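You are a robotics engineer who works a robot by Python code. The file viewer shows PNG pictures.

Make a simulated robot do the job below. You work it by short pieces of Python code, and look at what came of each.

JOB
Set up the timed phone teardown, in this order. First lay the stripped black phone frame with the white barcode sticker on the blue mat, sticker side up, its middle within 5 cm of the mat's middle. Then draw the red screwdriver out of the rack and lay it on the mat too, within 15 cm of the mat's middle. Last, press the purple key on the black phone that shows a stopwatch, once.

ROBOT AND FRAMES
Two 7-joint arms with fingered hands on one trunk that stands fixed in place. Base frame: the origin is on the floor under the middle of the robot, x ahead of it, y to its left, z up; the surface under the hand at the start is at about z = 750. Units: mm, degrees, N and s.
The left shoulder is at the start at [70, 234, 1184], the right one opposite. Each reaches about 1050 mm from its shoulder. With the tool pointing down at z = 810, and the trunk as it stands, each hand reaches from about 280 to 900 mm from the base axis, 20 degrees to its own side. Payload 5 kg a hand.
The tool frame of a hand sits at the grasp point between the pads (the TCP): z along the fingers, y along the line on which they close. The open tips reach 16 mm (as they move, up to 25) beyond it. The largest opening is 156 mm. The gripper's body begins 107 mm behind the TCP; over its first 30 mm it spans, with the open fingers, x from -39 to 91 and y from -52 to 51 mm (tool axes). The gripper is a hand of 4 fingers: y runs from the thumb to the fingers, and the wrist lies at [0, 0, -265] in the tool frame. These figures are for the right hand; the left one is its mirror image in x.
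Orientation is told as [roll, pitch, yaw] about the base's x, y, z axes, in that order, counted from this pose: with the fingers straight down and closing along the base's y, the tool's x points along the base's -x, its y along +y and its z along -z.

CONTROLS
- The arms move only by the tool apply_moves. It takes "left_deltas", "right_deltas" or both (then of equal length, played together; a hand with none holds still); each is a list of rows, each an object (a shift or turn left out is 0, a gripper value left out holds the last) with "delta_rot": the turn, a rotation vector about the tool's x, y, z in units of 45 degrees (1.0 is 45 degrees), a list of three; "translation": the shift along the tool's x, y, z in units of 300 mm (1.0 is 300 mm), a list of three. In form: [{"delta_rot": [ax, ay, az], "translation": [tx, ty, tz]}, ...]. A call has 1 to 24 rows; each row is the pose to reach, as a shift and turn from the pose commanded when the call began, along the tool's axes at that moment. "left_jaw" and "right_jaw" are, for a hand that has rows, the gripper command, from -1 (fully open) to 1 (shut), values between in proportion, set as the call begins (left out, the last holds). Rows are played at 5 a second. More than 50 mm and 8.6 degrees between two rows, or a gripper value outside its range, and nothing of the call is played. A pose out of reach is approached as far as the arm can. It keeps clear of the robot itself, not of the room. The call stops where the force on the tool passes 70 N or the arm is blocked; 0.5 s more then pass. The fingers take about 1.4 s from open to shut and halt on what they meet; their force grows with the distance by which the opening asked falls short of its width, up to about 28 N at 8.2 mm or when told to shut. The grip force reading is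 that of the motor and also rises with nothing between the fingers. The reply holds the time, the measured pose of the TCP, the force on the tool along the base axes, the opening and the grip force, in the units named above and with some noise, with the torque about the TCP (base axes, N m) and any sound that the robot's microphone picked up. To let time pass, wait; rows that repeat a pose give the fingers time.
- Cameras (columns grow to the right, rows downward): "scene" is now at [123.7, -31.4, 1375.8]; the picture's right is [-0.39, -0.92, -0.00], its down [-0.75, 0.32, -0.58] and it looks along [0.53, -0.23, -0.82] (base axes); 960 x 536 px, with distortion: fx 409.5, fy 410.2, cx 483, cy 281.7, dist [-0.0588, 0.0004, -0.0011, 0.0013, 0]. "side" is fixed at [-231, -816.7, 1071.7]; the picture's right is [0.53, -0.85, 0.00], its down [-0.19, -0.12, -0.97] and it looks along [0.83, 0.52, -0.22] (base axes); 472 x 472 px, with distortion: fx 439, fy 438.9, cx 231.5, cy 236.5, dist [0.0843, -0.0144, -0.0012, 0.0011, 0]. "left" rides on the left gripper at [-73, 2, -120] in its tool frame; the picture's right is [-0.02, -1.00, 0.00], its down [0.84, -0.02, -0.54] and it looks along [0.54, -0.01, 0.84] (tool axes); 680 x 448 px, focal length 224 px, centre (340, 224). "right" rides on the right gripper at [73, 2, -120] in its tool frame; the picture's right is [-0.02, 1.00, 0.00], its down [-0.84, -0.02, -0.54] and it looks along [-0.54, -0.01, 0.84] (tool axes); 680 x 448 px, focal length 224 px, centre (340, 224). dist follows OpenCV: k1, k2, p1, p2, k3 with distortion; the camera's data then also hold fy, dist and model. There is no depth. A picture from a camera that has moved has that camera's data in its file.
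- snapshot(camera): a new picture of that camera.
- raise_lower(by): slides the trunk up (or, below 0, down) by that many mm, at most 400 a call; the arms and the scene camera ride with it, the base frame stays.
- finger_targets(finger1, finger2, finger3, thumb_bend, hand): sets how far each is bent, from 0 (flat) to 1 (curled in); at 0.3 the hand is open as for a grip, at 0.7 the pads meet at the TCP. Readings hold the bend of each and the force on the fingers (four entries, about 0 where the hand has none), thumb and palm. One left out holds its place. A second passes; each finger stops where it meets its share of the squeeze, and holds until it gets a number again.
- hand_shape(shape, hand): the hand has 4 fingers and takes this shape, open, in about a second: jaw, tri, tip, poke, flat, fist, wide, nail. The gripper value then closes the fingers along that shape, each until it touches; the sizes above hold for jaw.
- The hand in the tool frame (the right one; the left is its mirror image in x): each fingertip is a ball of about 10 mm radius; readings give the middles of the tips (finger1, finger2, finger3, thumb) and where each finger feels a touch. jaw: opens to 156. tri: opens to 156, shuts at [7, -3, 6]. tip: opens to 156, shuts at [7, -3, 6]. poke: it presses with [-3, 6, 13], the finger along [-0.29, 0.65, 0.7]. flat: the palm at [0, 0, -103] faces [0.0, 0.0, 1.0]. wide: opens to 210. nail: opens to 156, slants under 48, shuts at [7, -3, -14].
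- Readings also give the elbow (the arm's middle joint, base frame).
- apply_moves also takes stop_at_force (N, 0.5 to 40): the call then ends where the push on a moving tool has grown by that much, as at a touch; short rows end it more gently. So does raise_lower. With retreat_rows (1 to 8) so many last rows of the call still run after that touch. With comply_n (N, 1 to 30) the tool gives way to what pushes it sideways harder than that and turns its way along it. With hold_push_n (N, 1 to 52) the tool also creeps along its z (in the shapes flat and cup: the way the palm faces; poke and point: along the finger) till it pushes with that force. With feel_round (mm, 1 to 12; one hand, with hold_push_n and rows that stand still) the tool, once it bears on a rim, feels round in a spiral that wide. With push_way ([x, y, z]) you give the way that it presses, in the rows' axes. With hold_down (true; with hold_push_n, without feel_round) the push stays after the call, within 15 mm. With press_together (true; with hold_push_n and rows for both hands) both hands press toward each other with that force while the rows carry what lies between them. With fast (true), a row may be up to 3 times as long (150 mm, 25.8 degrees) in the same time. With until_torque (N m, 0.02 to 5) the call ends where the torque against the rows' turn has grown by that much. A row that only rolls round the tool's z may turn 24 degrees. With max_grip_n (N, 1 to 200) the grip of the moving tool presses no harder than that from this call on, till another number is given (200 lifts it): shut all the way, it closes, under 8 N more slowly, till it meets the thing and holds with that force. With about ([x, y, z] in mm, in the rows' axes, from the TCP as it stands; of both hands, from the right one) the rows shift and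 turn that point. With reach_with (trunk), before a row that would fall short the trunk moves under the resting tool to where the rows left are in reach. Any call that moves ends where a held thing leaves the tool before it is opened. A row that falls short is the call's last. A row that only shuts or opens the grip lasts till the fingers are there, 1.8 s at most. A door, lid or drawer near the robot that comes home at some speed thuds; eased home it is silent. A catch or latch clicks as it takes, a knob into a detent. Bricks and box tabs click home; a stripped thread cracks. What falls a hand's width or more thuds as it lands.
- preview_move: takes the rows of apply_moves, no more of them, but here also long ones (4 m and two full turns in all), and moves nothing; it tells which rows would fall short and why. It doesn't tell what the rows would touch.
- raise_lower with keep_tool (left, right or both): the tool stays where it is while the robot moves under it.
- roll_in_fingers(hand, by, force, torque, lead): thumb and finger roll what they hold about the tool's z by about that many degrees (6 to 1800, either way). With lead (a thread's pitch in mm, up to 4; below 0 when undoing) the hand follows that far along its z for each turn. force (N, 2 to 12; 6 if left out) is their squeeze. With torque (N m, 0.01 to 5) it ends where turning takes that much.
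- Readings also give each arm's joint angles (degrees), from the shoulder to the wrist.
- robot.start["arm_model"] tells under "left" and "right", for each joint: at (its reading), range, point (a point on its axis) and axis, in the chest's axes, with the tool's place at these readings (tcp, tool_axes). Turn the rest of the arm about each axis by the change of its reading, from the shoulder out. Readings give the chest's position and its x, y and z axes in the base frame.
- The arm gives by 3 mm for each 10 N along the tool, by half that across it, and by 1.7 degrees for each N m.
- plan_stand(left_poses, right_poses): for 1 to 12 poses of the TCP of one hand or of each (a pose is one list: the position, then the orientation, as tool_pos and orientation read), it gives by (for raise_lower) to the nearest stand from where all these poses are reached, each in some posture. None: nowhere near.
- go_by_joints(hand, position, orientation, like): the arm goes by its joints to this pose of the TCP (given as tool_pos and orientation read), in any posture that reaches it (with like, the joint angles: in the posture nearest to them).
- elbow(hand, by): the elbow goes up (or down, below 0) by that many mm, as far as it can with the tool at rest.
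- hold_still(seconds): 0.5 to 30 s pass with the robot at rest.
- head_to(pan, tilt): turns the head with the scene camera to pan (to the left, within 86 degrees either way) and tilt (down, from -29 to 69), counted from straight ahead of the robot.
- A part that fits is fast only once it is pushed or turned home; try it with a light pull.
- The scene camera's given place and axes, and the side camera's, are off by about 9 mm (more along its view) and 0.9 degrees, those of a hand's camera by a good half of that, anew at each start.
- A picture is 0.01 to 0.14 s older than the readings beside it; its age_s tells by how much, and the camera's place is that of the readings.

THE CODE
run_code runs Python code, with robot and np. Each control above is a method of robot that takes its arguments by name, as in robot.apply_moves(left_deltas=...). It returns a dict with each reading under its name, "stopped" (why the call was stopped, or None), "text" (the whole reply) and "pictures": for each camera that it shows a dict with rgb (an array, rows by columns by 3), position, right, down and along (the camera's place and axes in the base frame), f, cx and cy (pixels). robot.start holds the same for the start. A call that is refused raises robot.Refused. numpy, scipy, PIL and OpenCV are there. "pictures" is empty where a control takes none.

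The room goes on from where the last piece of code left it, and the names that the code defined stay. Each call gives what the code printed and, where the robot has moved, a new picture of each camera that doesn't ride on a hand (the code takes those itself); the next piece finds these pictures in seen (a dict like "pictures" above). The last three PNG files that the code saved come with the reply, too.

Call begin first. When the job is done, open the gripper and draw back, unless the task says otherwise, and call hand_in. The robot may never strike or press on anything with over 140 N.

Request:
begin()

```text
The code runs in /workdir/runs/start0.
time: 0.0
left_tool_pos: [532.9, -34.8, 976.6]
left_orientation: [0.0, 0.0, 0.0]
left_contact_force: [-0.2, 0.5, -0.9]
left_moment: [-0.01, 0.02, 0.0]
left_grip_width: 155.9
left_gripper_force: 0.1
left_shape: jaw
left_bend: [0.3, 0.3, 0.3, 0.3]
left_finger forces: [0.0, 0.0, 0.0, 0.1, 0.0, 0.0]
left_fingertips: [[-22.2, 87.8, 6.4], [21.7, 87.8, 6.2], [22.3, -87.9, 5.8], [-22.2, -87.9, 6.2]]
left_joint angles: [77.6, 24.2, -68.2, 93.5, -100.8, 107.0, -24.4]
left_elbow: [398.7, 350.7, 1128.0]
right_tool_pos: [326.9, -472.5, 1044.8]
right_orientation: [0.0, -0.1, 0.0]
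right_contact_force: [-0.1, 0.3, 0.8]
right_moment: [0.04, -0.01, -0.02]
right_grip_width: 155.9
right_gripper_force: 0.1
right_shape: jaw
right_bend: [0.3, 0.3, 0.3, 0.3]
right_finger forces: [0.1, 0.0, 0.0, 0.0, 0.0, 0.0]
right_fingertips: [[23.0, 87.1, 6.1], [-22.6, 87.1, 5.9], [-22.0, -86.1, 6.3], [21.7, -86.2, 6.7]]
right_joint angles: [-64.1, 63.3, 89.3, 124.2, -86.8, 115.2, 98.2]
right_elbow: [-44.7, -561.8, 1127.7]
trunk travel left (down, up): [-570.0, 370.0]
chest position: [0.9, -0.2, 1184.4]
chest axes: [[1.0, 0.0002, -0.0001], [-0.0002, 1.0, 0.0002], [0.0001, -0.0002, 1.0]]
head pan, tilt: [-23.0, 54.7]
at 0 s; pictures: scene, side
```

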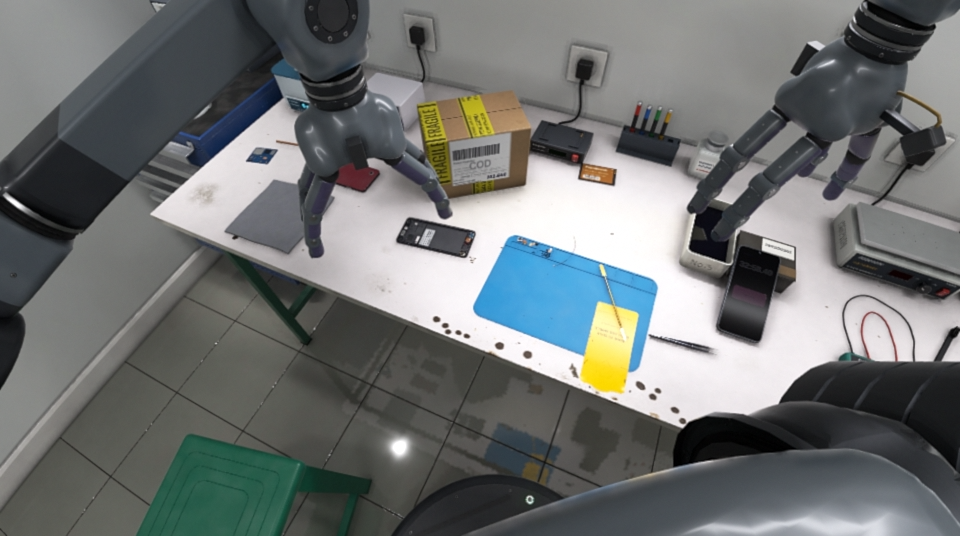

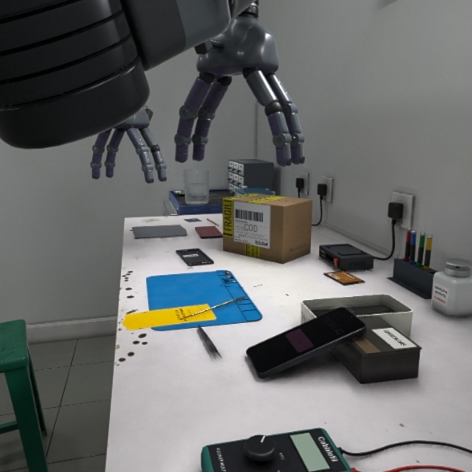

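```python
import numpy as np, cv2
from PIL import Image
print(robot.start.keys())
for k,v in robot.start['pictures'].items():
    print(k,{a:(b if a!='rgb' else b.shape) for a,b in v.items()})
print(robot.start['arm_model'])
def save(rgb,name,s=1,box=None):
    im=Image.fromarray(np.asarray(rgb).astype(np.uint8))
    if box: im=im.crop(box)
    if s!=1: im=im.resize((int(im.width*s),int(im.height*s)),Image.LANCZOS)
    im.save(name)
r=robot.snapshot(camera='left'); print(r['text'])
L0=r['pictures']['left']
r=robot.snapshot(camera='right'); R0=r['pictures']['right']
print({a:(b if a!='rgb' else b.shape) for a,b in R0.items()})
save(L0['rgb'],'l.png',2); save(R0['rgb'],'r.png',2)
S0=robot.start['pictures']['scene']; D0=robot.start['pictures']['side']
save(S0['rgb'],'s.png',3,(370,80,830,400))
```

```text
dict_keys(['stopped', 'text', 'time', 'left_tool_pos', 'left_orientation', 'left_contact_force', 'left_moment', 'left_grip_width', 'left_gripper_force', 'left_shape', 'left_bend', 'left_finger forces', 'left_fingertips', 'left_joint angles', 'left_elbow', 'right_tool_pos', 'right_orientation', 'right_contact_force', 'right_moment', 'right_grip_width', 'right_gripper_force', 'right_shape', 'right_bend', 'right_finger forces', 'right_fingertips', 'right_joint angles', 'right_elbow', 'trunk travel left (down, up)', 'chest position', 'chest axes', 'head pan, tilt', 'pictures', 'arm_model'])
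scene {'position': array([ 123.7,  -31.4, 1375.8]), 'right': array([-3.899e-01, -9.208e-01, -1.000e-04]), 'down': array([-0.7514,  0.3183, -0.5781]), 'along': array([ 0.5324, -0.2253, -0.816 ]), 'f': 409.5, 'cx': 483.0, 'cy': 281.7, 'fy': 410.2, 'dist': array([-0.0588,  0.0004, -0.0011,  0.0013,  0.    ]), 'model': 'radial', 'age_s': 0.027, 'rgb': (536, 960, 3)}
right {'position': array([ 254.1, -471.2, 1164.7]), 'right': array([0.0237, 0.9997, 0.0016]), 'down': array([ 0.8373, -0.0207,  0.5464]), 'along': array([ 0.5463, -0.0116, -0.8375]), 'f': 224.5, 'cx': 340.0, 'cy': 224.0, 'age_s': 0.033, 'rgb': (448, 680, 3)}
left {'position': array([ 607.3,  -32.8, 1096.4]), 'right': array([ 0.0239, -0.9997,  0.0012]), 'down': array([-0.8384, -0.0193,  0.5447]), 'along': array([-0.5446, -0.014 , -0.8386]), 'f': 224.5, 'cx': 340.0, 'cy': 224.0, 'age_s': 0.028, 'rgb': (448, 680, 3)}
side {'position': array([-231. , -816.7, 1071.7]), 'right': array([ 0.5312, -0.8472,  0.    ]), 'down': array([-0.1896, -0.1189, -0.9746]), 'along': array([ 0.8257,  0.5177, -0.2238]), 'f': 439.0, 'cx': 231.5, 'cy': 236.5, 'fy': 438.9, 'dist': array([ 0.0843, -0.0144, -0.0012,  0.0011,  0.    ]), 'model': 'radial', 'age_s': 0.027, 'rgb': (472, 472, 3)}
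{'left': {'at': [77.57, 24.16, -68.25, 93.51, -100.78, 106.95, -24.41], 'range': [[-66.0, 170.0], [-23.0, 147.0], [-147.0, 147.0], [2.0, 144.0], [-164.0, 164.0], [-115.0, 115.0], [-172.0, 172.0]], 'point': [[69.9, 157.2, 0.1], [69.9, 233.8, 0.0], [163.8, 277.0, -20.7], [397.8, 349.8, -59.7], [481.4, 243.8, -26.1], [533.3, -34.6, 57.7], [533.3, -34.6, 2.7]], 'axis': [[0.0, -1.0, 0.0002], [0.2151, 0.0002, 0.9766], [-0.891, -0.4093, 0.1963], [-0.0516, -0.3383, -0.9396], [-0.3955, 0.8709, -0.2918], [0.9105, 0.4135, 0.0001], [-0.0001, 0.0002, 1.0]], 'slides': [False, False, False, False, False, False, False], 'tcp': [533.3, -34.6, -206.9], 'tool_axes': [[-1.0, -0.0002, -0.0001], [-0.0002, 1.0, -0.0002], [0.0001, -0.0002, -1.0]]}, 'right': {'at': [-64.05, 63.3, 89.34, 124.17, -86.77, 115.16, 98.24], 'range': [[-66.0, 170.0], [-23.0, 147.0], [-147.0, 147.0], [2.0, 144.0], [-164.0, 164.0], [-115.0, 115.0], [-172.0, 172.0]], 'point': [[69.9, -156.8, 0.1], [69.9, -233.4, 0.1], [27.3, -327.5, -20.6], [-45.6, -562.1, -56.4], [79.5, -577.0, 2.8], [327.1, -472.5, 125.0], [327.1, -472.5, 70.0]], 'axis': [[0.0, -1.0, 0.0002], [-0.4376, 0.0002, 0.8992], [-0.404, -0.8934, -0.1965], [-0.4284, -0.005, 0.9036], [0.8956, 0.1301, 0.4253], [-0.1436, 0.9896, -0.0002], [0.0002, -0.0002, -1.0]], 'slides': [False, False, False, False, False, False, False], 'tcp': [327.2, -472.6, -139.6], 'tool_axes': [[-1.0, -0.0002, -0.0002], [-0.0002, 1.0, -0.0002], [0.0002, -0.0002, -1.0]]}}
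taken
{'position': array([ 254.1, -471.2, 1164.7]), 'right': array([0.0237, 0.9997, 0.0016]), 'down': array([ 0.8373, -0.0207,  0.5464]), 'along': array([ 0.5463, -0.0116, -0.8375]), 'f': 224.5, 'cx': 340.0, 'cy': 224.0, 'age_s': 0.033, 'rgb': (448, 680, 3)}
at 0 s; pictures: l.png, r.png, s.png
```

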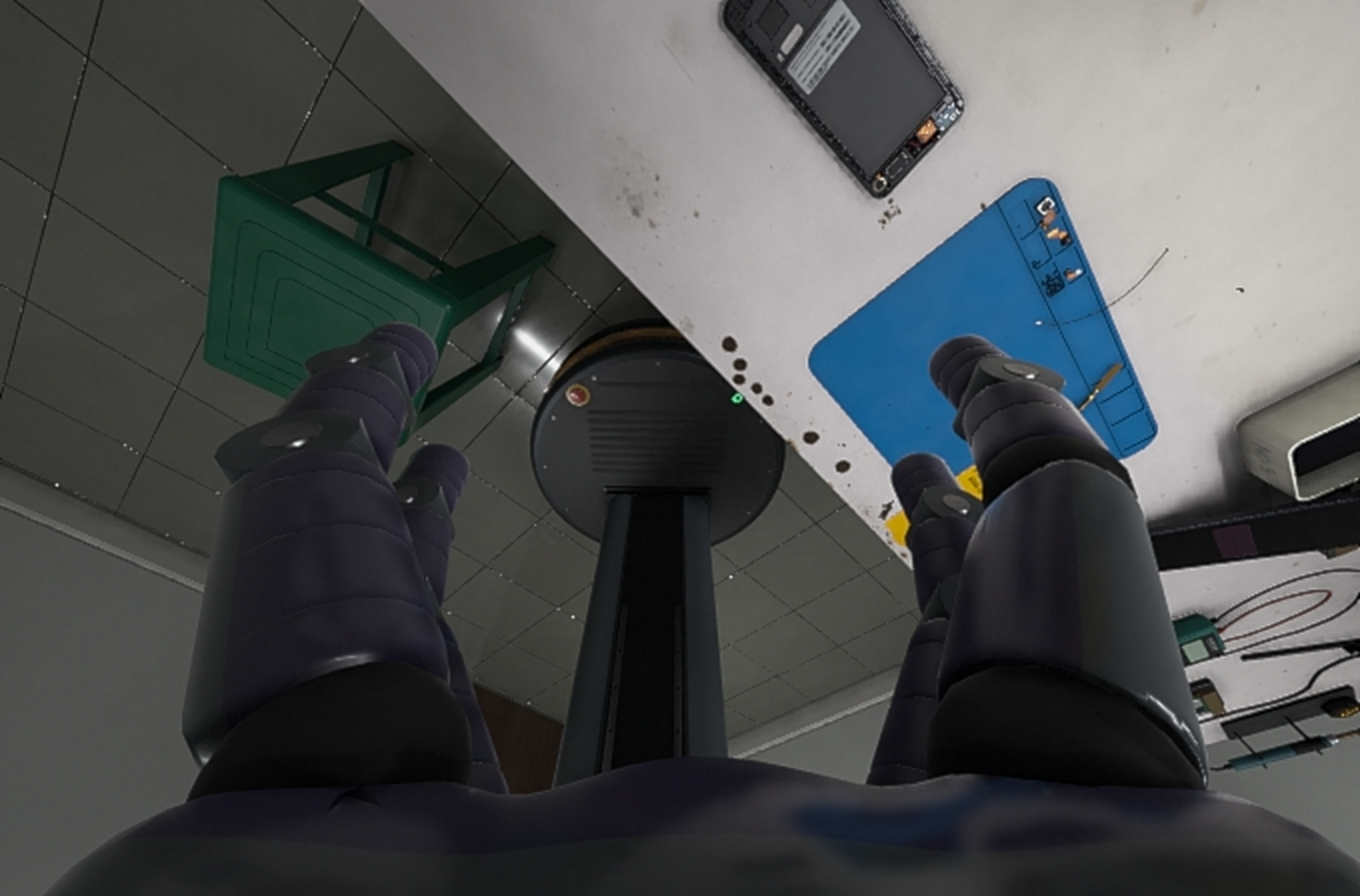

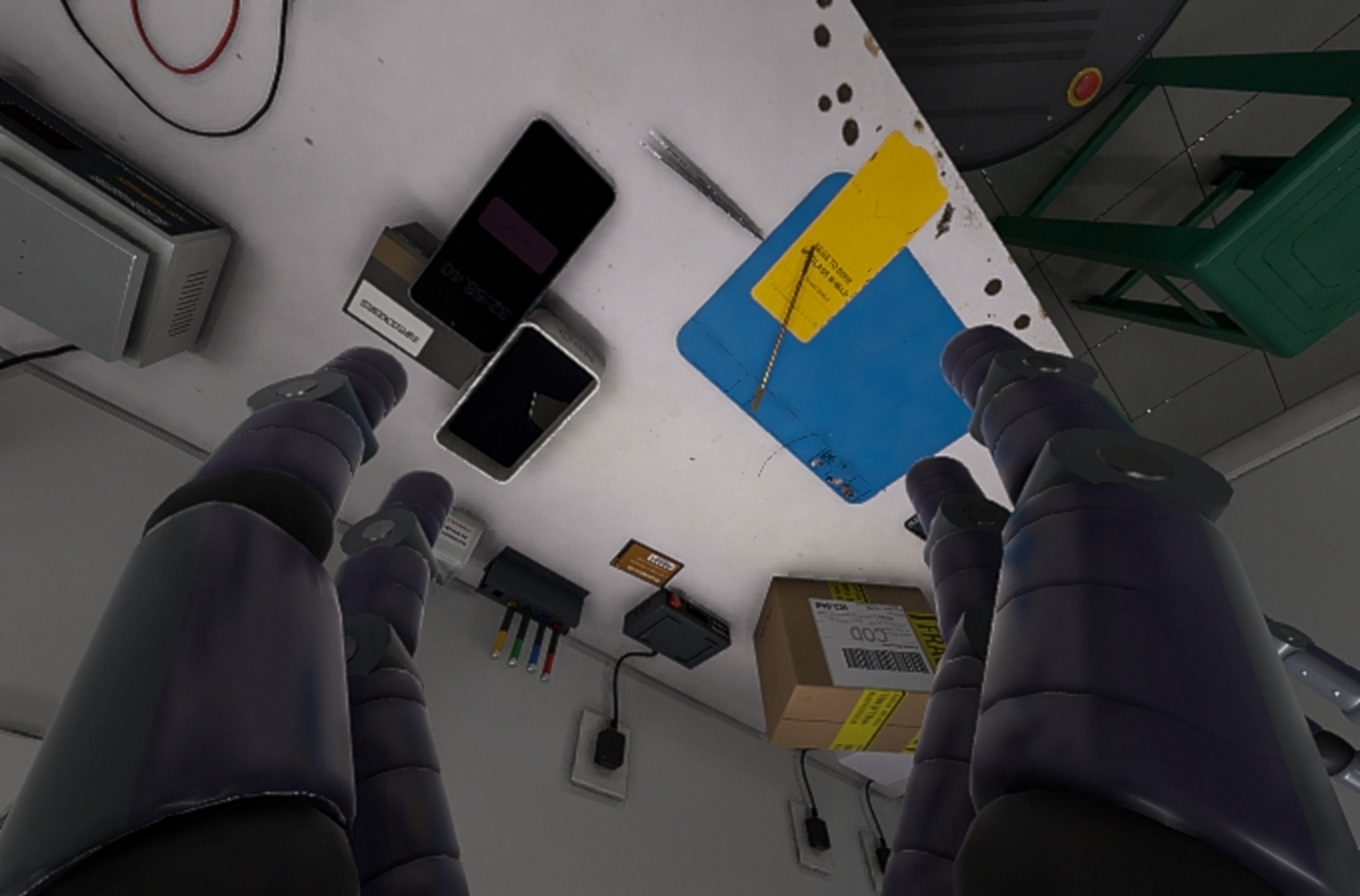

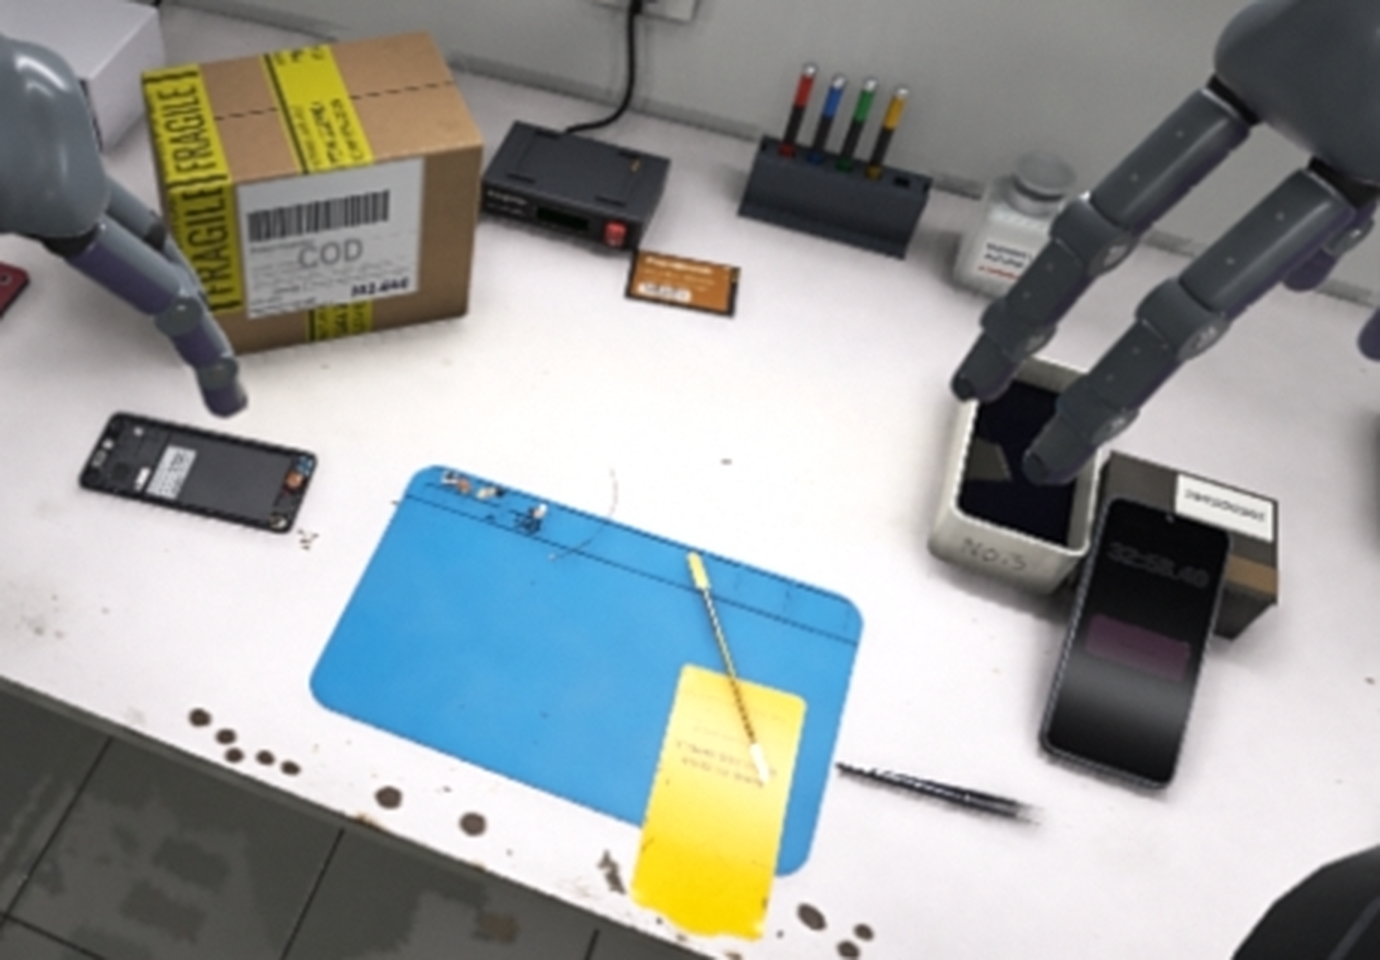

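```python
from scipy.spatial.transform import Rotation as Rot
np.set_printoptions(precision=1,suppress=True,linewidth=150)
def Kd(c):
    K=np.array([[c['f'],0,c['cx']],[0,c.get('fy',c['f']),c['cy']],[0,0,1.]])
    return K,np.array(c.get('dist',np.zeros(5)),float)
def ray(c,u,v):
    K,d=Kd(c)
    x,y=cv2.undistortPoints(np.array([[[u,v]]],float),K,d)[0,0]
    r=x*np.array(c['right'])+y*np.array(c['down'])+np.array(c['along'])
    return np.array(c['position'],float),r/np.linalg.norm(r)
def onz(c,u,v,z=750):
    p,r=ray(c,u,v); return p+r*(z-p[2])/r[2]
def proj(c,P):
    K,d=Kd(c); P=np.atleast_2d(P).astype(float)-np.array(c['position'])
    Q=np.stack([P@c['right'],P@c['down'],P@c['along']],1)
    return cv2.projectPoints(Q,np.zeros(3),np.zeros(3),K,d)[0][:,0]
def tri(*obs):
    A=np.zeros((3,3));b=np.zeros(3);rs=[]
    for c,u,v in obs:
        p,r=ray(c,u,v);M=np.eye(3)-np.outer(r,r);A+=M;b+=M@p;rs.append((p,M))
    X=np.linalg.solve(A,b)
    return X,[round(float(np.linalg.norm(M@(X-p))),1) for p,M in rs]
def sc(x,y): return (370+x/3-0.33,80+y/3-0.33)
for n,(x,y) in dict(matTL=(420,460),matTR=(868,600),matBL=(302,700),matBR=(805,885),fTL=(113,410),fTR=(322,455),fBR=(288,535),fBL=(76,485)).items():
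    print(n,onz(S0,*sc(x,y)))
print('L frame',[onz(L0,x/2,y/2) for x,y in [(878,203),(968,103),(718,15)]])
print('L mat',[onz(L0,x/2,y/2) for x,y in [(1045,168),(800,358),(1165,445)]])
print('R mat',[onz(R0,x/2,y/2) for x,y in [(672,345),(838,163),(860,510)]])
print('red top',tri((S0,*sc(808,70)),(R0,545/2,678/2),(D0,413,231)))
print('yel top',tri((S0,*sc(901,92)),(R0,495/2,657/2)))
print('key',tri((S0,*sc(1138,647)),(R0,517/2,236/2),(D0,300,341)))
print('swab',tri((S0,*sc(695,555)),(R0,755/2,410/2)))
print('dot',tri((S0,*sc(726,461)),(R0,692/2,459/2),(L0,1241/2,290/2)))
save(D0['rgb'],'d.png',3,(110,150,472,472))
```

```text
matTL [ 623.  -301.9  750. ]
matTR [ 406.  -513.3  750. ]
matBL [ 478.1 -156.9  750. ]
matBR [ 262.8 -364.2  750. ]
fTL [ 750.6 -122.5  750. ]
fTR [ 653.3 -242.2  750. ]
fBR [ 597.4 -195.1  750. ]
fBL [693.2 -79.3 750. ]
L frame [array([ 583.9, -168.4,  750. ]), array([ 639. , -209.4,  750. ]), array([674.8, -53.1, 750. ])]
L mat [array([ 606.6, -272.5,  750. ]), array([ 472. , -134.2,  750. ]), array([ 395.9, -483.3,  750. ])]
R mat [array([ 406.5, -481.8,  750. ]), array([ 262.2, -347.4,  750. ]), array([ 619.8, -260.8,  750. ])]
red top (array([ 746.7, -650. ,  880.6]), [13.4, 14.0, 8.2])
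yel top (array([ 656.2, -659.6,  917.3]), [5.3, 5.3])
key (array([ 297.5, -597.9,  796.2]), [5.9, 6.0, 2.5])
swab (array([ 456.6, -404.8,  791.1]), [0.2, 0.2])
dot (array([ 532.4, -469.4,  756.4]), [16.9, 5.9, 13.6])
at 0 s; pictures: d.png
```

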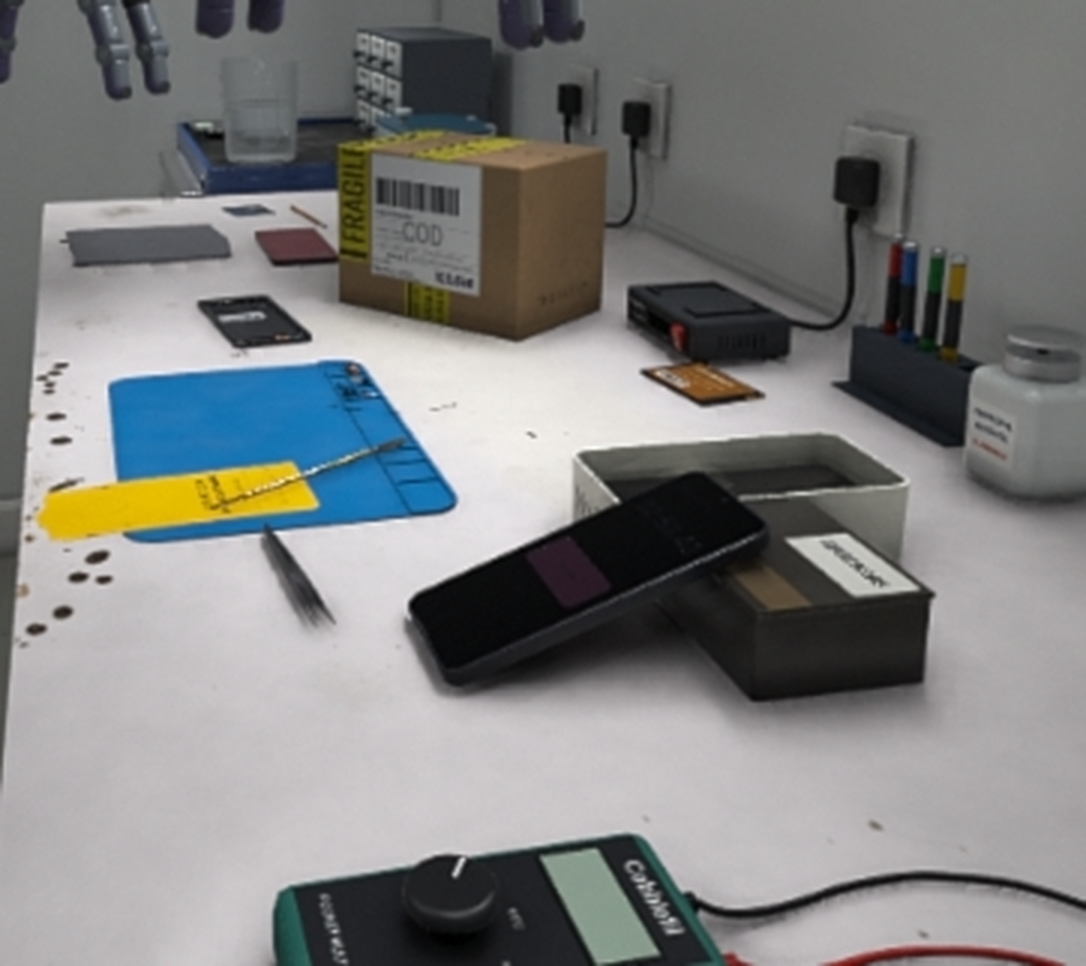

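```python
RB=np.diag([-1.,1,-1])
def Rof(o): return Rot.from_euler('xyz',o,degrees=True).as_matrix()@RB
def oof(R): return Rot.from_matrix(R@RB).as_euler('xyz',degrees=True)
last=robot.start
cmd={h:(np.array(last[h+'_tool_pos'],float),Rof(last[h+'_orientation'])) for h in('left','right')}
def upd(r):
    global last
    if 'left_tool_pos' in r: last=r
    return r
def meas(h): return np.array(last[h+'_tool_pos'],float),Rof(last[h+'_orientation'])
def sync(h): cmd[h]=meas(h)
def rows_for(h,poses):
    p0,R0_=cmd[h]
    return [dict(translation=(R0_.T@(np.array(p)-p0)/300).tolist(),delta_rot=(Rot.from_matrix(R0_.T@R).as_rotvec(degrees=True)/45).tolist()) for p,R in poses]
def path(h,p,R=None,step=30,dstep=6):
    p0,R0_=cmd[h]; p=np.array(p,float)
    if R is None: R=R0_
    elif np.shape(R)==(3,): R=Rof(R)
    rv=Rot.from_matrix(R0_.T@R).as_rotvec(degrees=True)
    n=max(1,int(np.ceil(max(np.linalg.norm(p-p0)/step,np.linalg.norm(rv)/dstep))))
    return [(p0+(p-p0)*t,R0_@Rot.from_rotvec(rv*t,degrees=True).as_matrix()) for t in np.arange(1,n+1)/n]
def brief(h,r=None):
    r=r or last
    print(h,'t',r['time'],'pos',r[h+'_tool_pos'],'ori',r[h+'_orientation'],'F',r[h+'_contact_force'],'w',r[h+'_grip_width'],'gf',r[h+'_gripper_force'],'ff',r[h+'_finger forces'],'stop',r['stopped'])
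def go(h,p,R=None,step=30,dstep=6,jaw=None,hold=0,quiet=False,**kw):
    ps=path(h,p,R,step,dstep); ps+= [ps[-1]]*hold
    while ps:
        ch,ps=ps[:24],ps[24:]
        a={h+'_deltas':rows_for(h,ch)}
        if jaw is not None: a[h+'_jaw']=jaw
        r=upd(robot.apply_moves(**a,**kw))
        if r['stopped']:
            sync(h); break
        cmd[h]=ch[-1]
        pm,Rm=meas(h)
        if np.linalg.norm(pm-cmd[h][0])>6 or Rot.from_matrix(Rm.T@cmd[h][1]).magnitude()>0.04:
            print('OFF',pm-cmd[h][0],r['text']); sync(h); break
    if not quiet: brief(h,r)
    return r
def prev(h,*targets):
    keep=cmd[h]; ps=[]
    for p,R in targets:
        q=path(h,p,R,60,15); ps+=q; cmd[h]=q[-1]
    cmd[h]=keep
    if len(ps)>24: ps=[ps[int(i)] for i in np.linspace(0,len(ps)-1,24)]
    r=robot.preview_move(**{h+'_deltas':rows_for(h,ps)}); print(r['text']); return r
shots=[]
def snap(c,name=None,s=2,box=None):
    P=robot.snapshot(camera=c)['pictures'][c]; P=dict(P); P['cam']=c
    if c in cmd: P['tool']=meas(c)
    shots.append(P)
    if name: save(P['rgb'],name,s,box)
    print('shot',len(shots)-1,c)
    return P
for P,c in((S0,'scene'),(D0,'side'),(L0,'left'),(R0,'right')):
    P=dict(P);P['cam']=c
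    if c in cmd:P['tool']=meas(c)
    shots.append(P)
def dc(x,y): return (110+x/3-0.33,150+y/3-0.33)
print('box top FR',tri((S0,*sc(482,145)),(D0,*dc(520,168)),(R0,797/2,685/2)))
print('box bot FR',tri((S0,*sc(466,316)),(D0,*dc(520,339)),(R0,773/2,577/2)))
print('box bot FL',tri((S0,*sc(215,355)),(D0,*dc(340,302))))
prev('left',([660,-130,950],[0,0,50]))
prev('left',([660,-130,950],[0,0,50]),([660,-130,770],[0,0,50]),([440,-310,830],[0,0,50]),([440,-310,770],[0,0,50]))
```

```text
box top FR (array([ 707.3, -370.2,  915.7]), [8.0, 6.3, 7.2])
box bot FR (array([ 708.8, -372.1,  775.2]), [7.9, 6.7, 9.5])
box bot FL (array([ 733.8, -193. ,  777.1]), [10.2, 10.2])
every row is in reach
left fingertips at the last pose, as now bent (base frame): [[607.0, -57.0, 944.0], [579.0, -90.0, 944.0], [714.0, -203.0, 944.0], [742.0, -170.0, 944.0]]
every row is in reach
left fingertips at the last pose, as now bent (base frame): [[387.0, -237.0, 764.0], [359.0, -270.0, 764.0], [494.0, -383.0, 764.0], [522.0, -350.0, 764.0]]
at 0 s; pictures: scene, side
```

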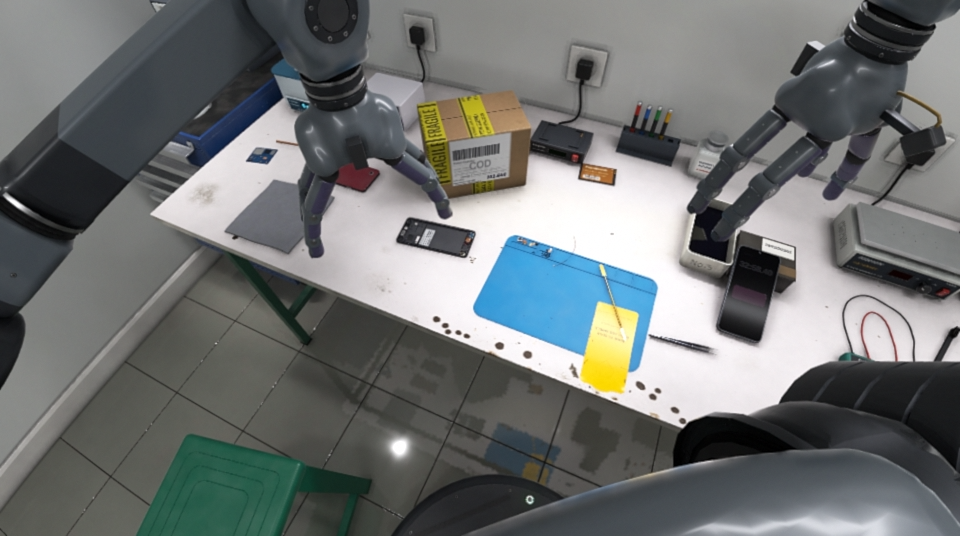

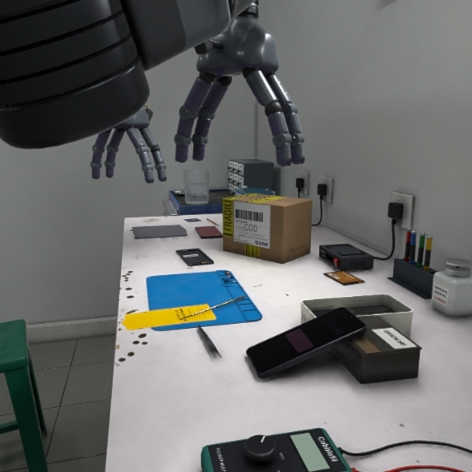

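```python
go('left',[620,-110,980],[0,0,25]); snap('left')
go('left',[640,-110,980],[0,0,50]); snap('left','a.png')
go('left',[560,-200,980],[0,0,50]); snap('left','b.png')
snap('scene')
go('left',[600,-80,980],[0,-25,50]); snap('left','c.png')
```

```text
left t 1.5 pos [619.9, -107.4, 978.2] ori [0.3, 0.1, 25.2] F [-1.1, 0.5, -0.1] w 155.9 gf 0.1 ff [0.0, 0.0, 0.0, 0.0, 0.0, 0.0] stop None
shot 4 left
left t 3.0 pos [640.0, -110.1, 979.8] ori [0.1, -0.1, 50.2] F [-0.3, -1.0, 0.5] w 155.9 gf 0.1 ff [0.0, 0.0, 0.1, 0.1, 0.0, 0.0] stop None
shot 5 left
left t 4.3 pos [560.9, -201.1, 978.6] ori [0.1, -0.3, 50.1] F [0.3, 0.5, 0.0] w 155.9 gf 0.0 ff [0.1, 0.0, 0.0, 0.0, 0.1, 0.0] stop None
shot 6 left
shot 7 scene
left t 5.8 pos [599.8, -83.4, 979.5] ori [-0.2, -25.2, 50.0] F [-0.6, 0.4, -1.0] w 155.9 gf 0.0 ff [0.0, 0.0, 0.0, 0.1, 0.0, 0.0] stop None
shot 8 left
at 6 s; pictures: scene, side, a.png, b.png, c.png
```

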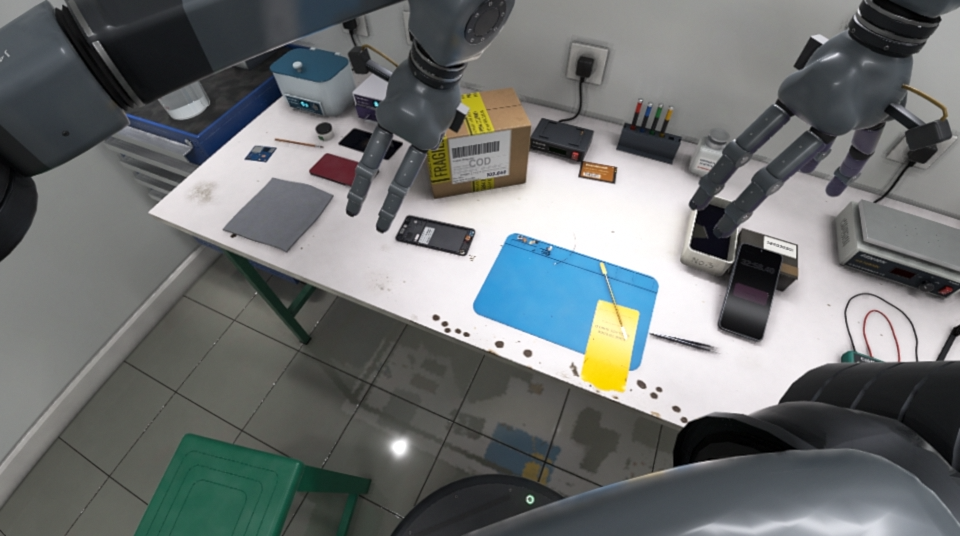

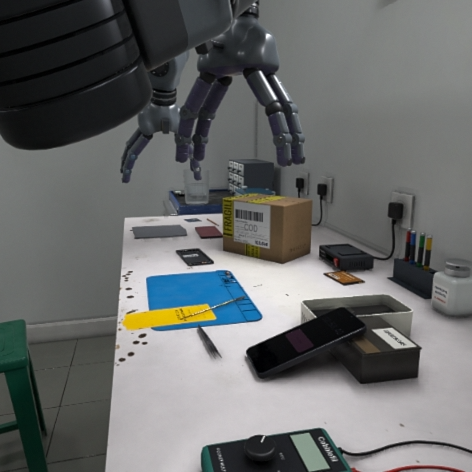

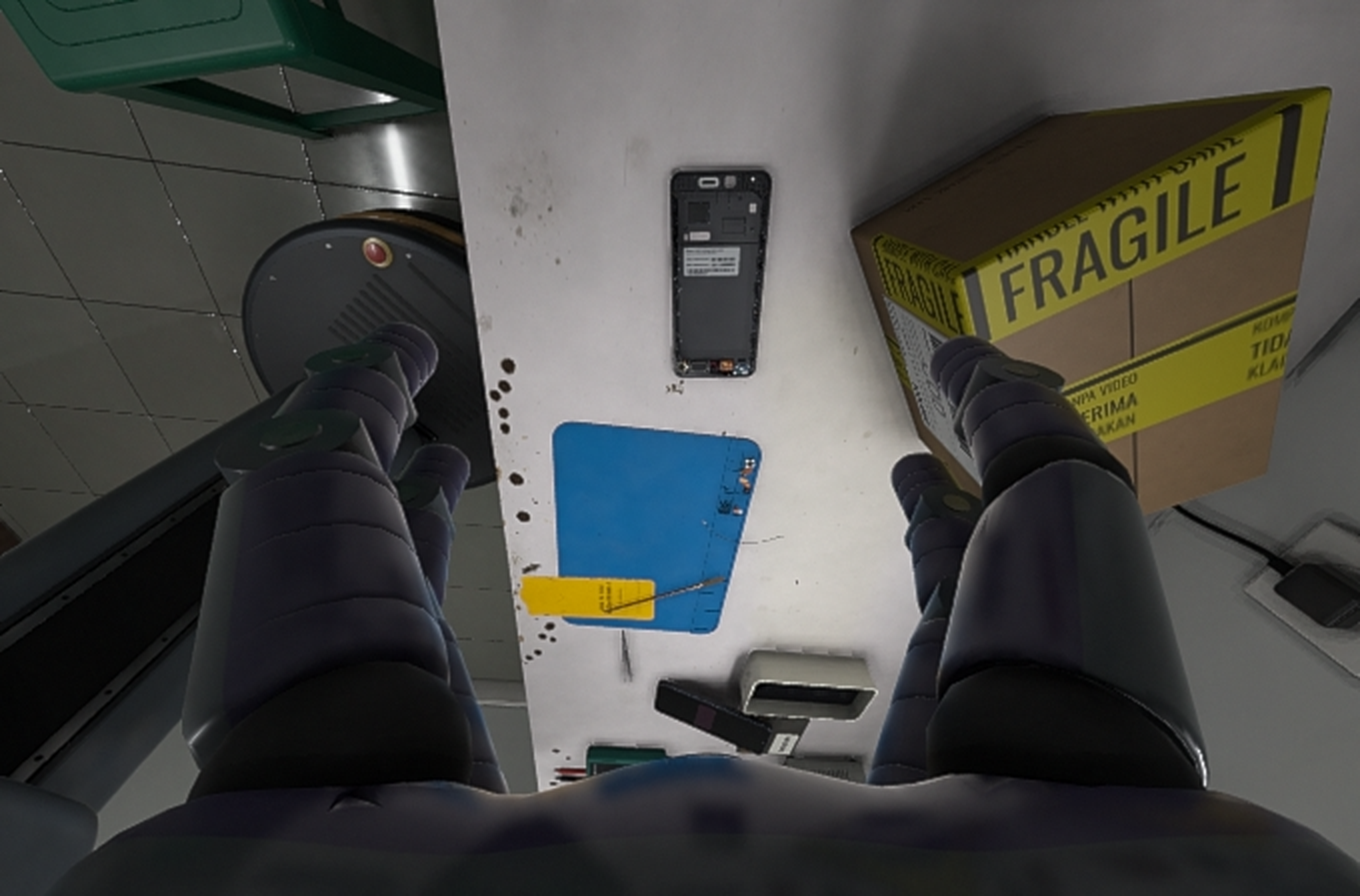

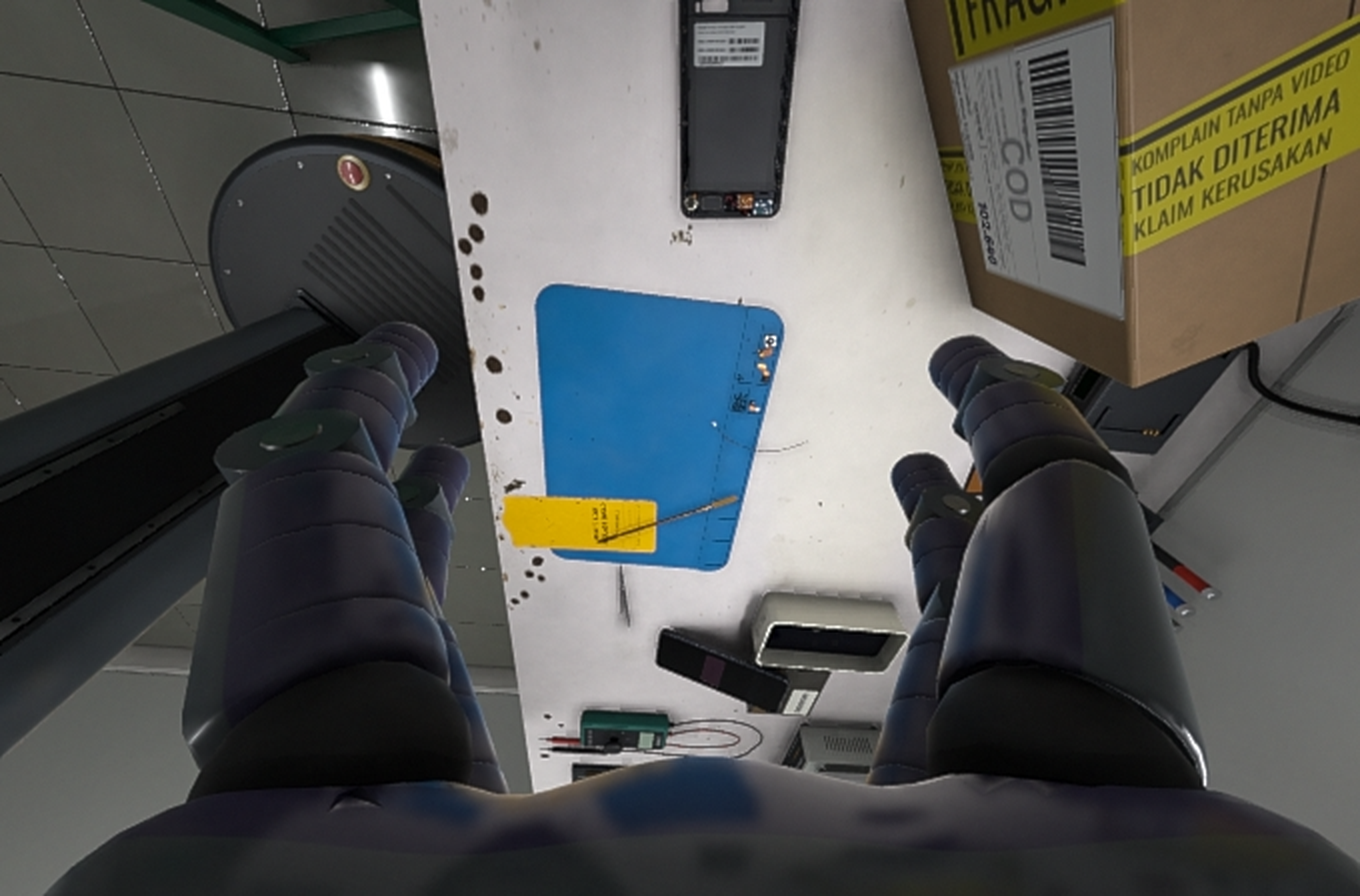

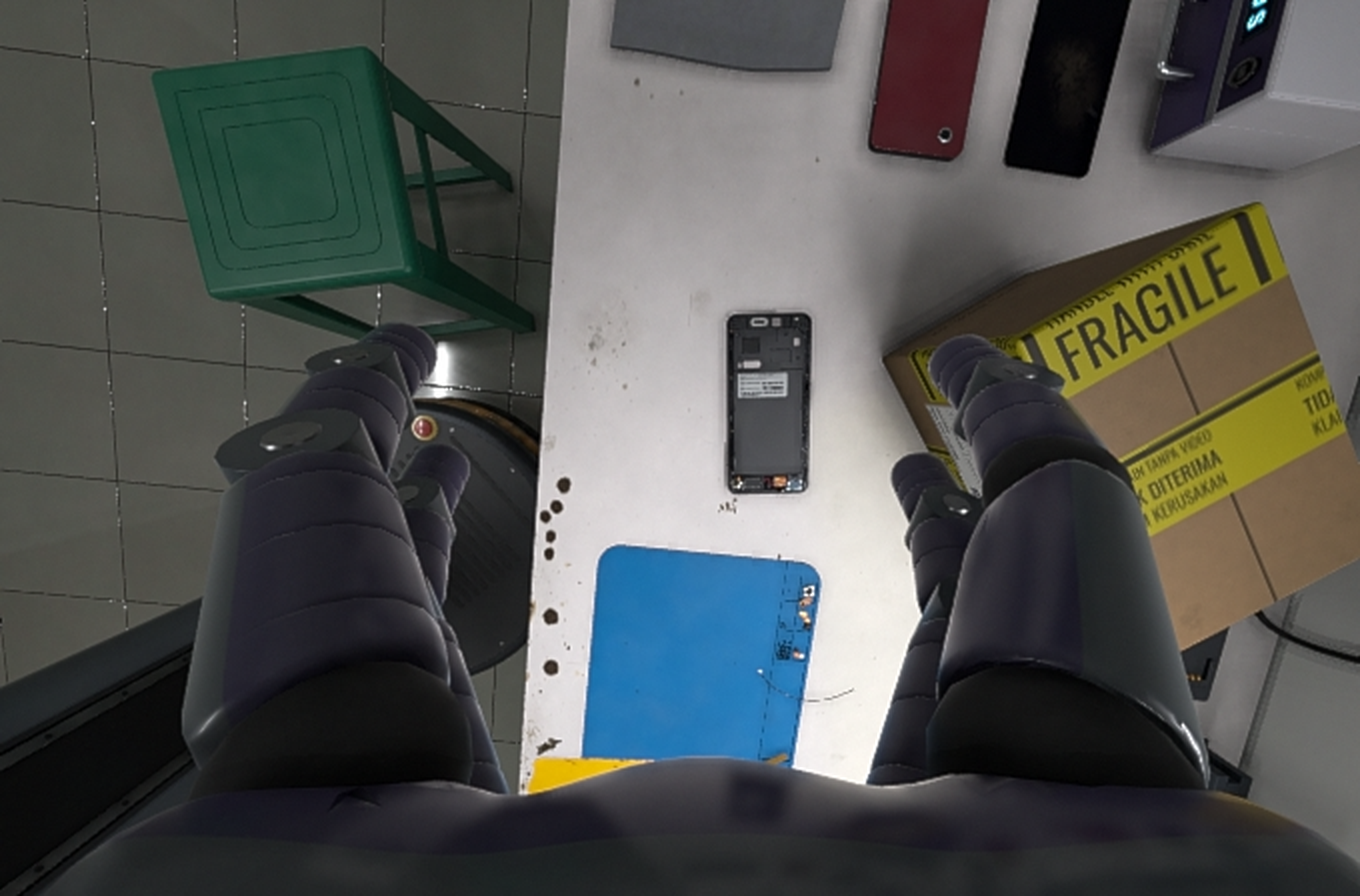

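```python
prev('right',([400,-450,1000],[0,0,0]),([400,-450,1000],[0,0,-45]),([520,-520,1000],[0,0,-45]))
go('right',[380,-400,1000],[0,0,0]); snap('right')
go('right',[400,-400,1000],[0,0,-45]); snap('right','a.png')
go('right',[560,-540,1000],[0,0,-45]); snap('right','b.png')
print(last['right_joint angles'],last['right_elbow'])
```

```text
every row is in reach
right fingertips at the last pose, as now bent (base frame): [[566.0, -443.0, 993.0], [597.0, -474.0, 993.0], [474.0, -597.0, 993.0], [443.0, -566.0, 993.0]]
right t 7.0 pos [381.6, -400.2, 1000.9] ori [-0.1, 0.2, -0.1] F [0.6, 1.0, -1.2] w 155.9 gf 0.1 ff [0.0, 0.1, 0.1, 0.0, 0.1, 0.0] stop None
shot 9 right
right t 9.1 pos [399.4, -401.1, 1000.0] ori [-0.1, 0.0, -45.1] F [-0.7, -0.2, 0.1] w 155.9 gf 0.1 ff [0.0, 0.0, 0.1, 0.1, 0.0, 0.0] stop None
shot 10 right
right t 11.3 pos [558.1, -540.1, 998.2] ori [-0.2, 0.1, -44.9] F [0.6, -0.1, 0.2] w 155.9 gf 0.1 ff [0.1, 0.0, 0.0, 0.0, 0.0, 0.0] stop None
shot 11 right
[-45.8, 98.4, 51.1, 83.7, -84.7, 95.7, 135.2] [138.3, -574.8, 1217.8]
at 11 s; pictures: scene, side, a.png, b.png
```

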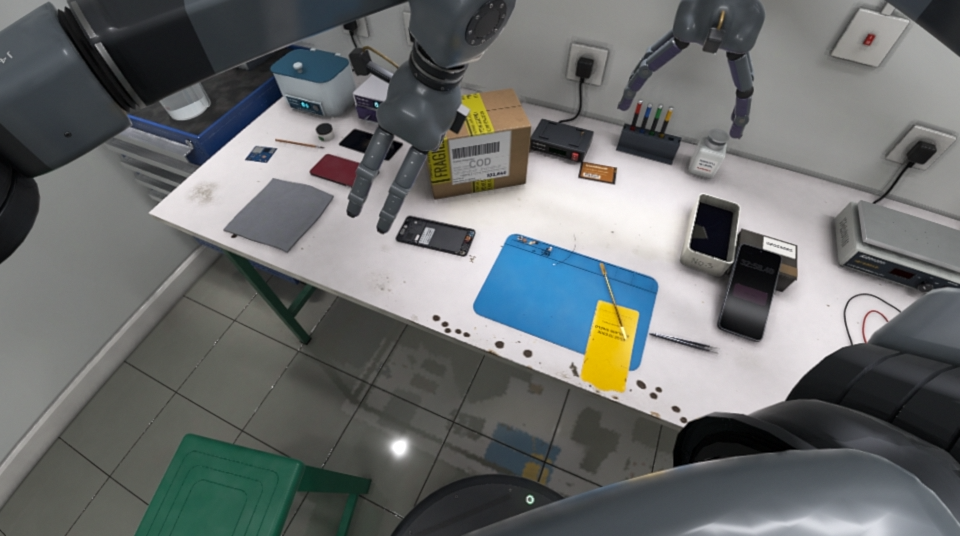

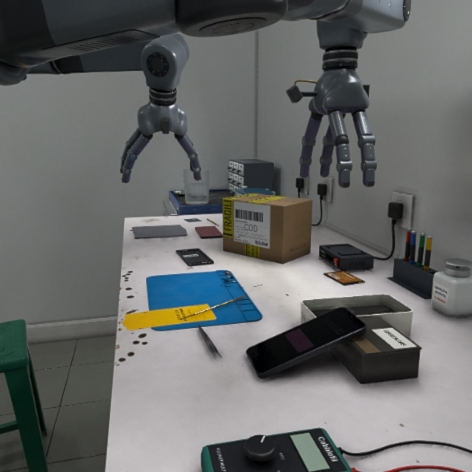

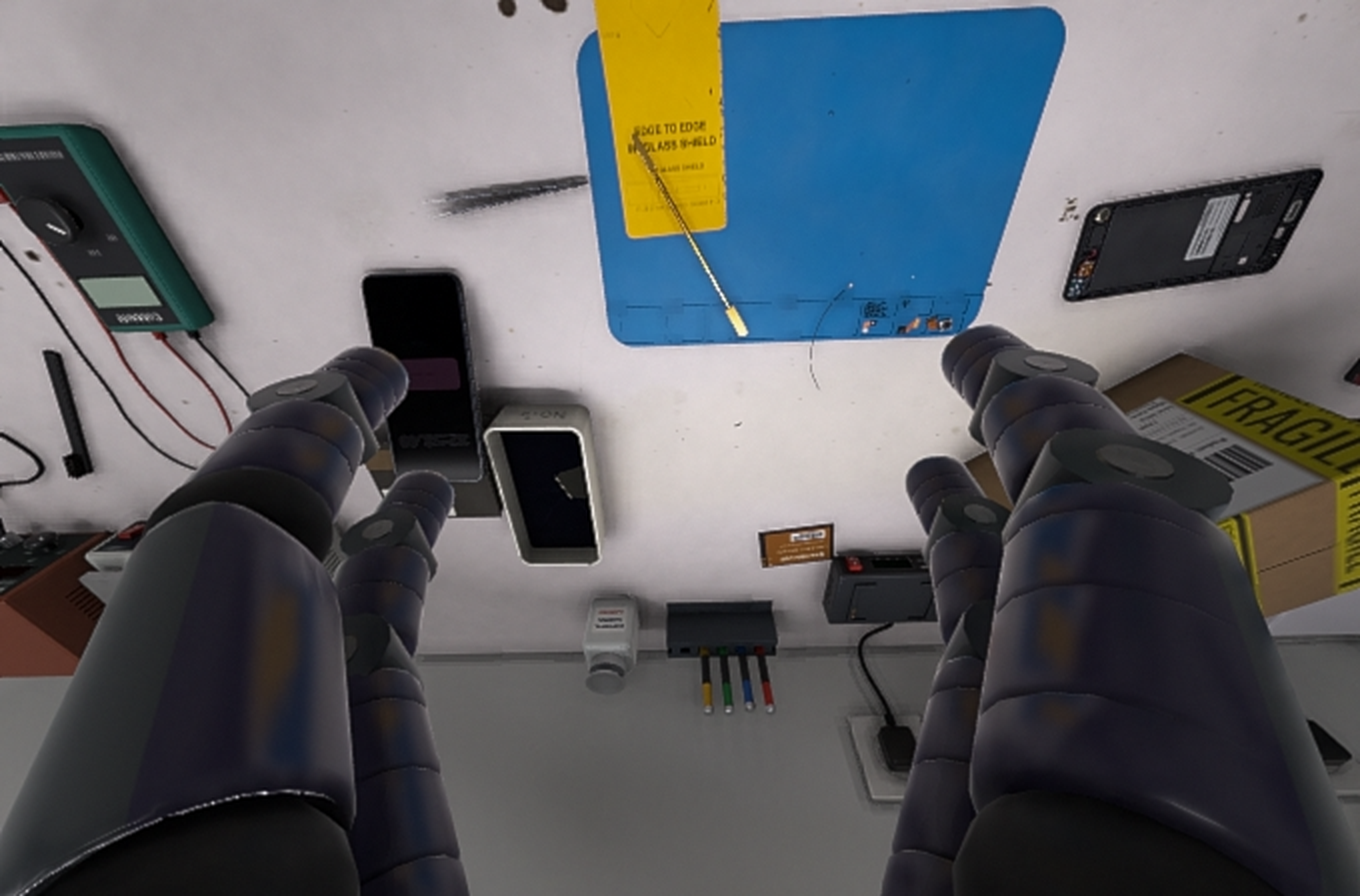

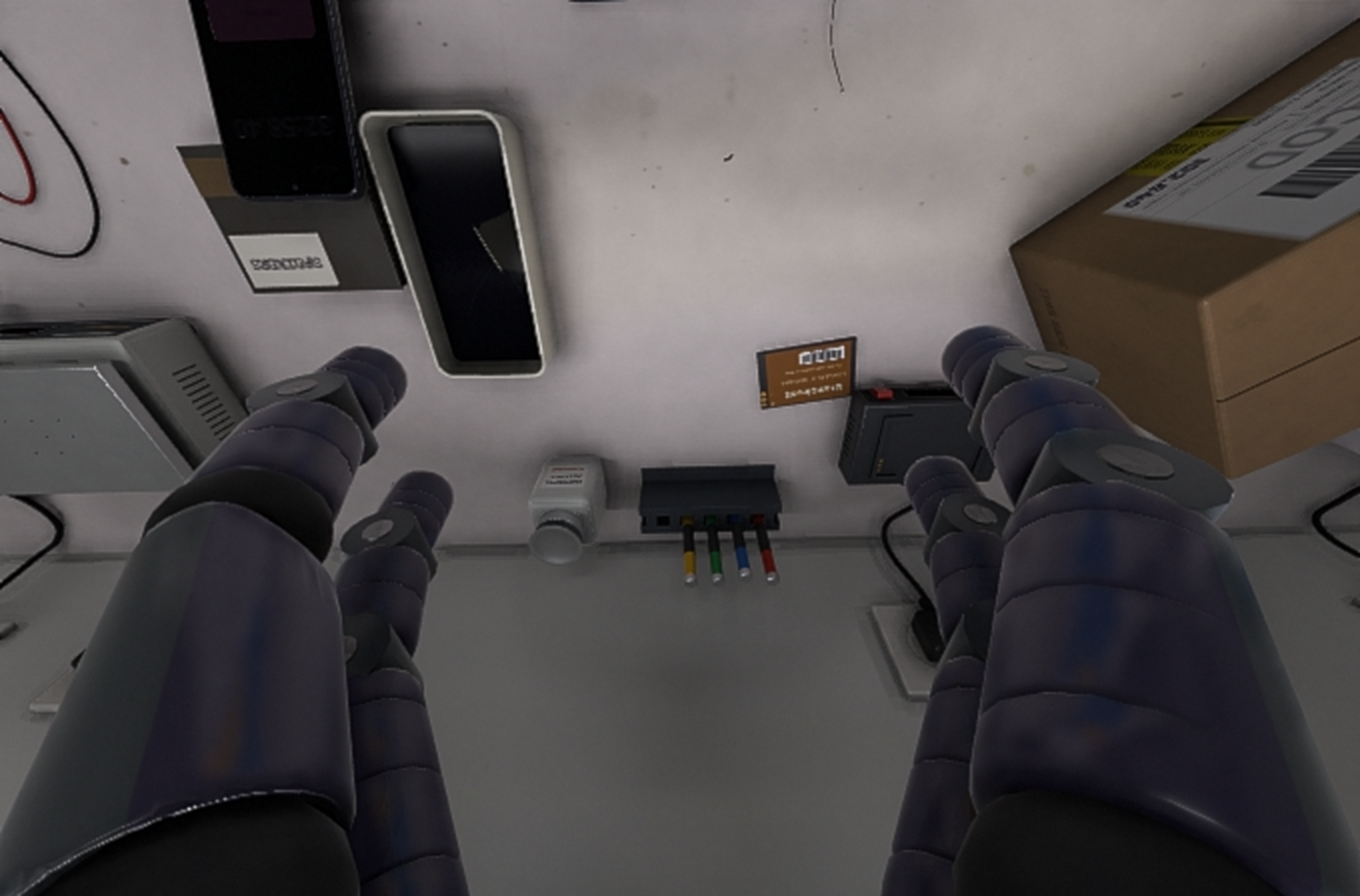

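```python
from scipy.optimize import least_squares
def rect(c,z,x0,x1,y0,y1,res=1.0):
    xs=np.arange(x1,x0,-res); ys=np.arange(y1,y0,-res)
    X,Y=np.meshgrid(xs,ys,indexing='ij')
    P=np.stack([X.ravel(),Y.ravel(),np.full(X.size,z)],1)-np.array(c['position'])
    Q=np.stack([P@c['right'],P@c['down'],P@c['along']],1)
    x=Q[:,0]/Q[:,2];y=Q[:,1]/Q[:,2];K,d=Kd(c);r2=x*x+y*y
    k=1+d[0]*r2+d[1]*r2**2
    xd=x*k+2*d[2]*x*y+d[3]*(r2+2*x*x); yd=y*k+d[2]*(r2+2*y*y)+2*d[3]*x*y
    u=K[0,0]*xd+K[0,2];v=K[1,1]*yd+K[1,2]
    u[(Q[:,2]<=0)|(r2>4.5)]=-99
    u=u.reshape(X.shape).astype(np.float32);v=v.reshape(X.shape).astype(np.float32)
    return cv2.remap(np.asarray(c['rgb']),u,v,cv2.INTER_CUBIC),u,v
ims=[]
for i in [0,2,3,4,5,6,8,9,10,11,7,1]:
    im,_,_=rect(shots[i],755,150,850,-750,50,2)
    im=im.copy();cv2.putText(im,str(i),(5,25),0,0.9,(255,0,0),2);ims.append(im)
save(np.vstack([np.hstack(ims[k:k+4]) for k in (0,4,8)]),'a.png')
```

```text
at 11 s; pictures: a.png
```

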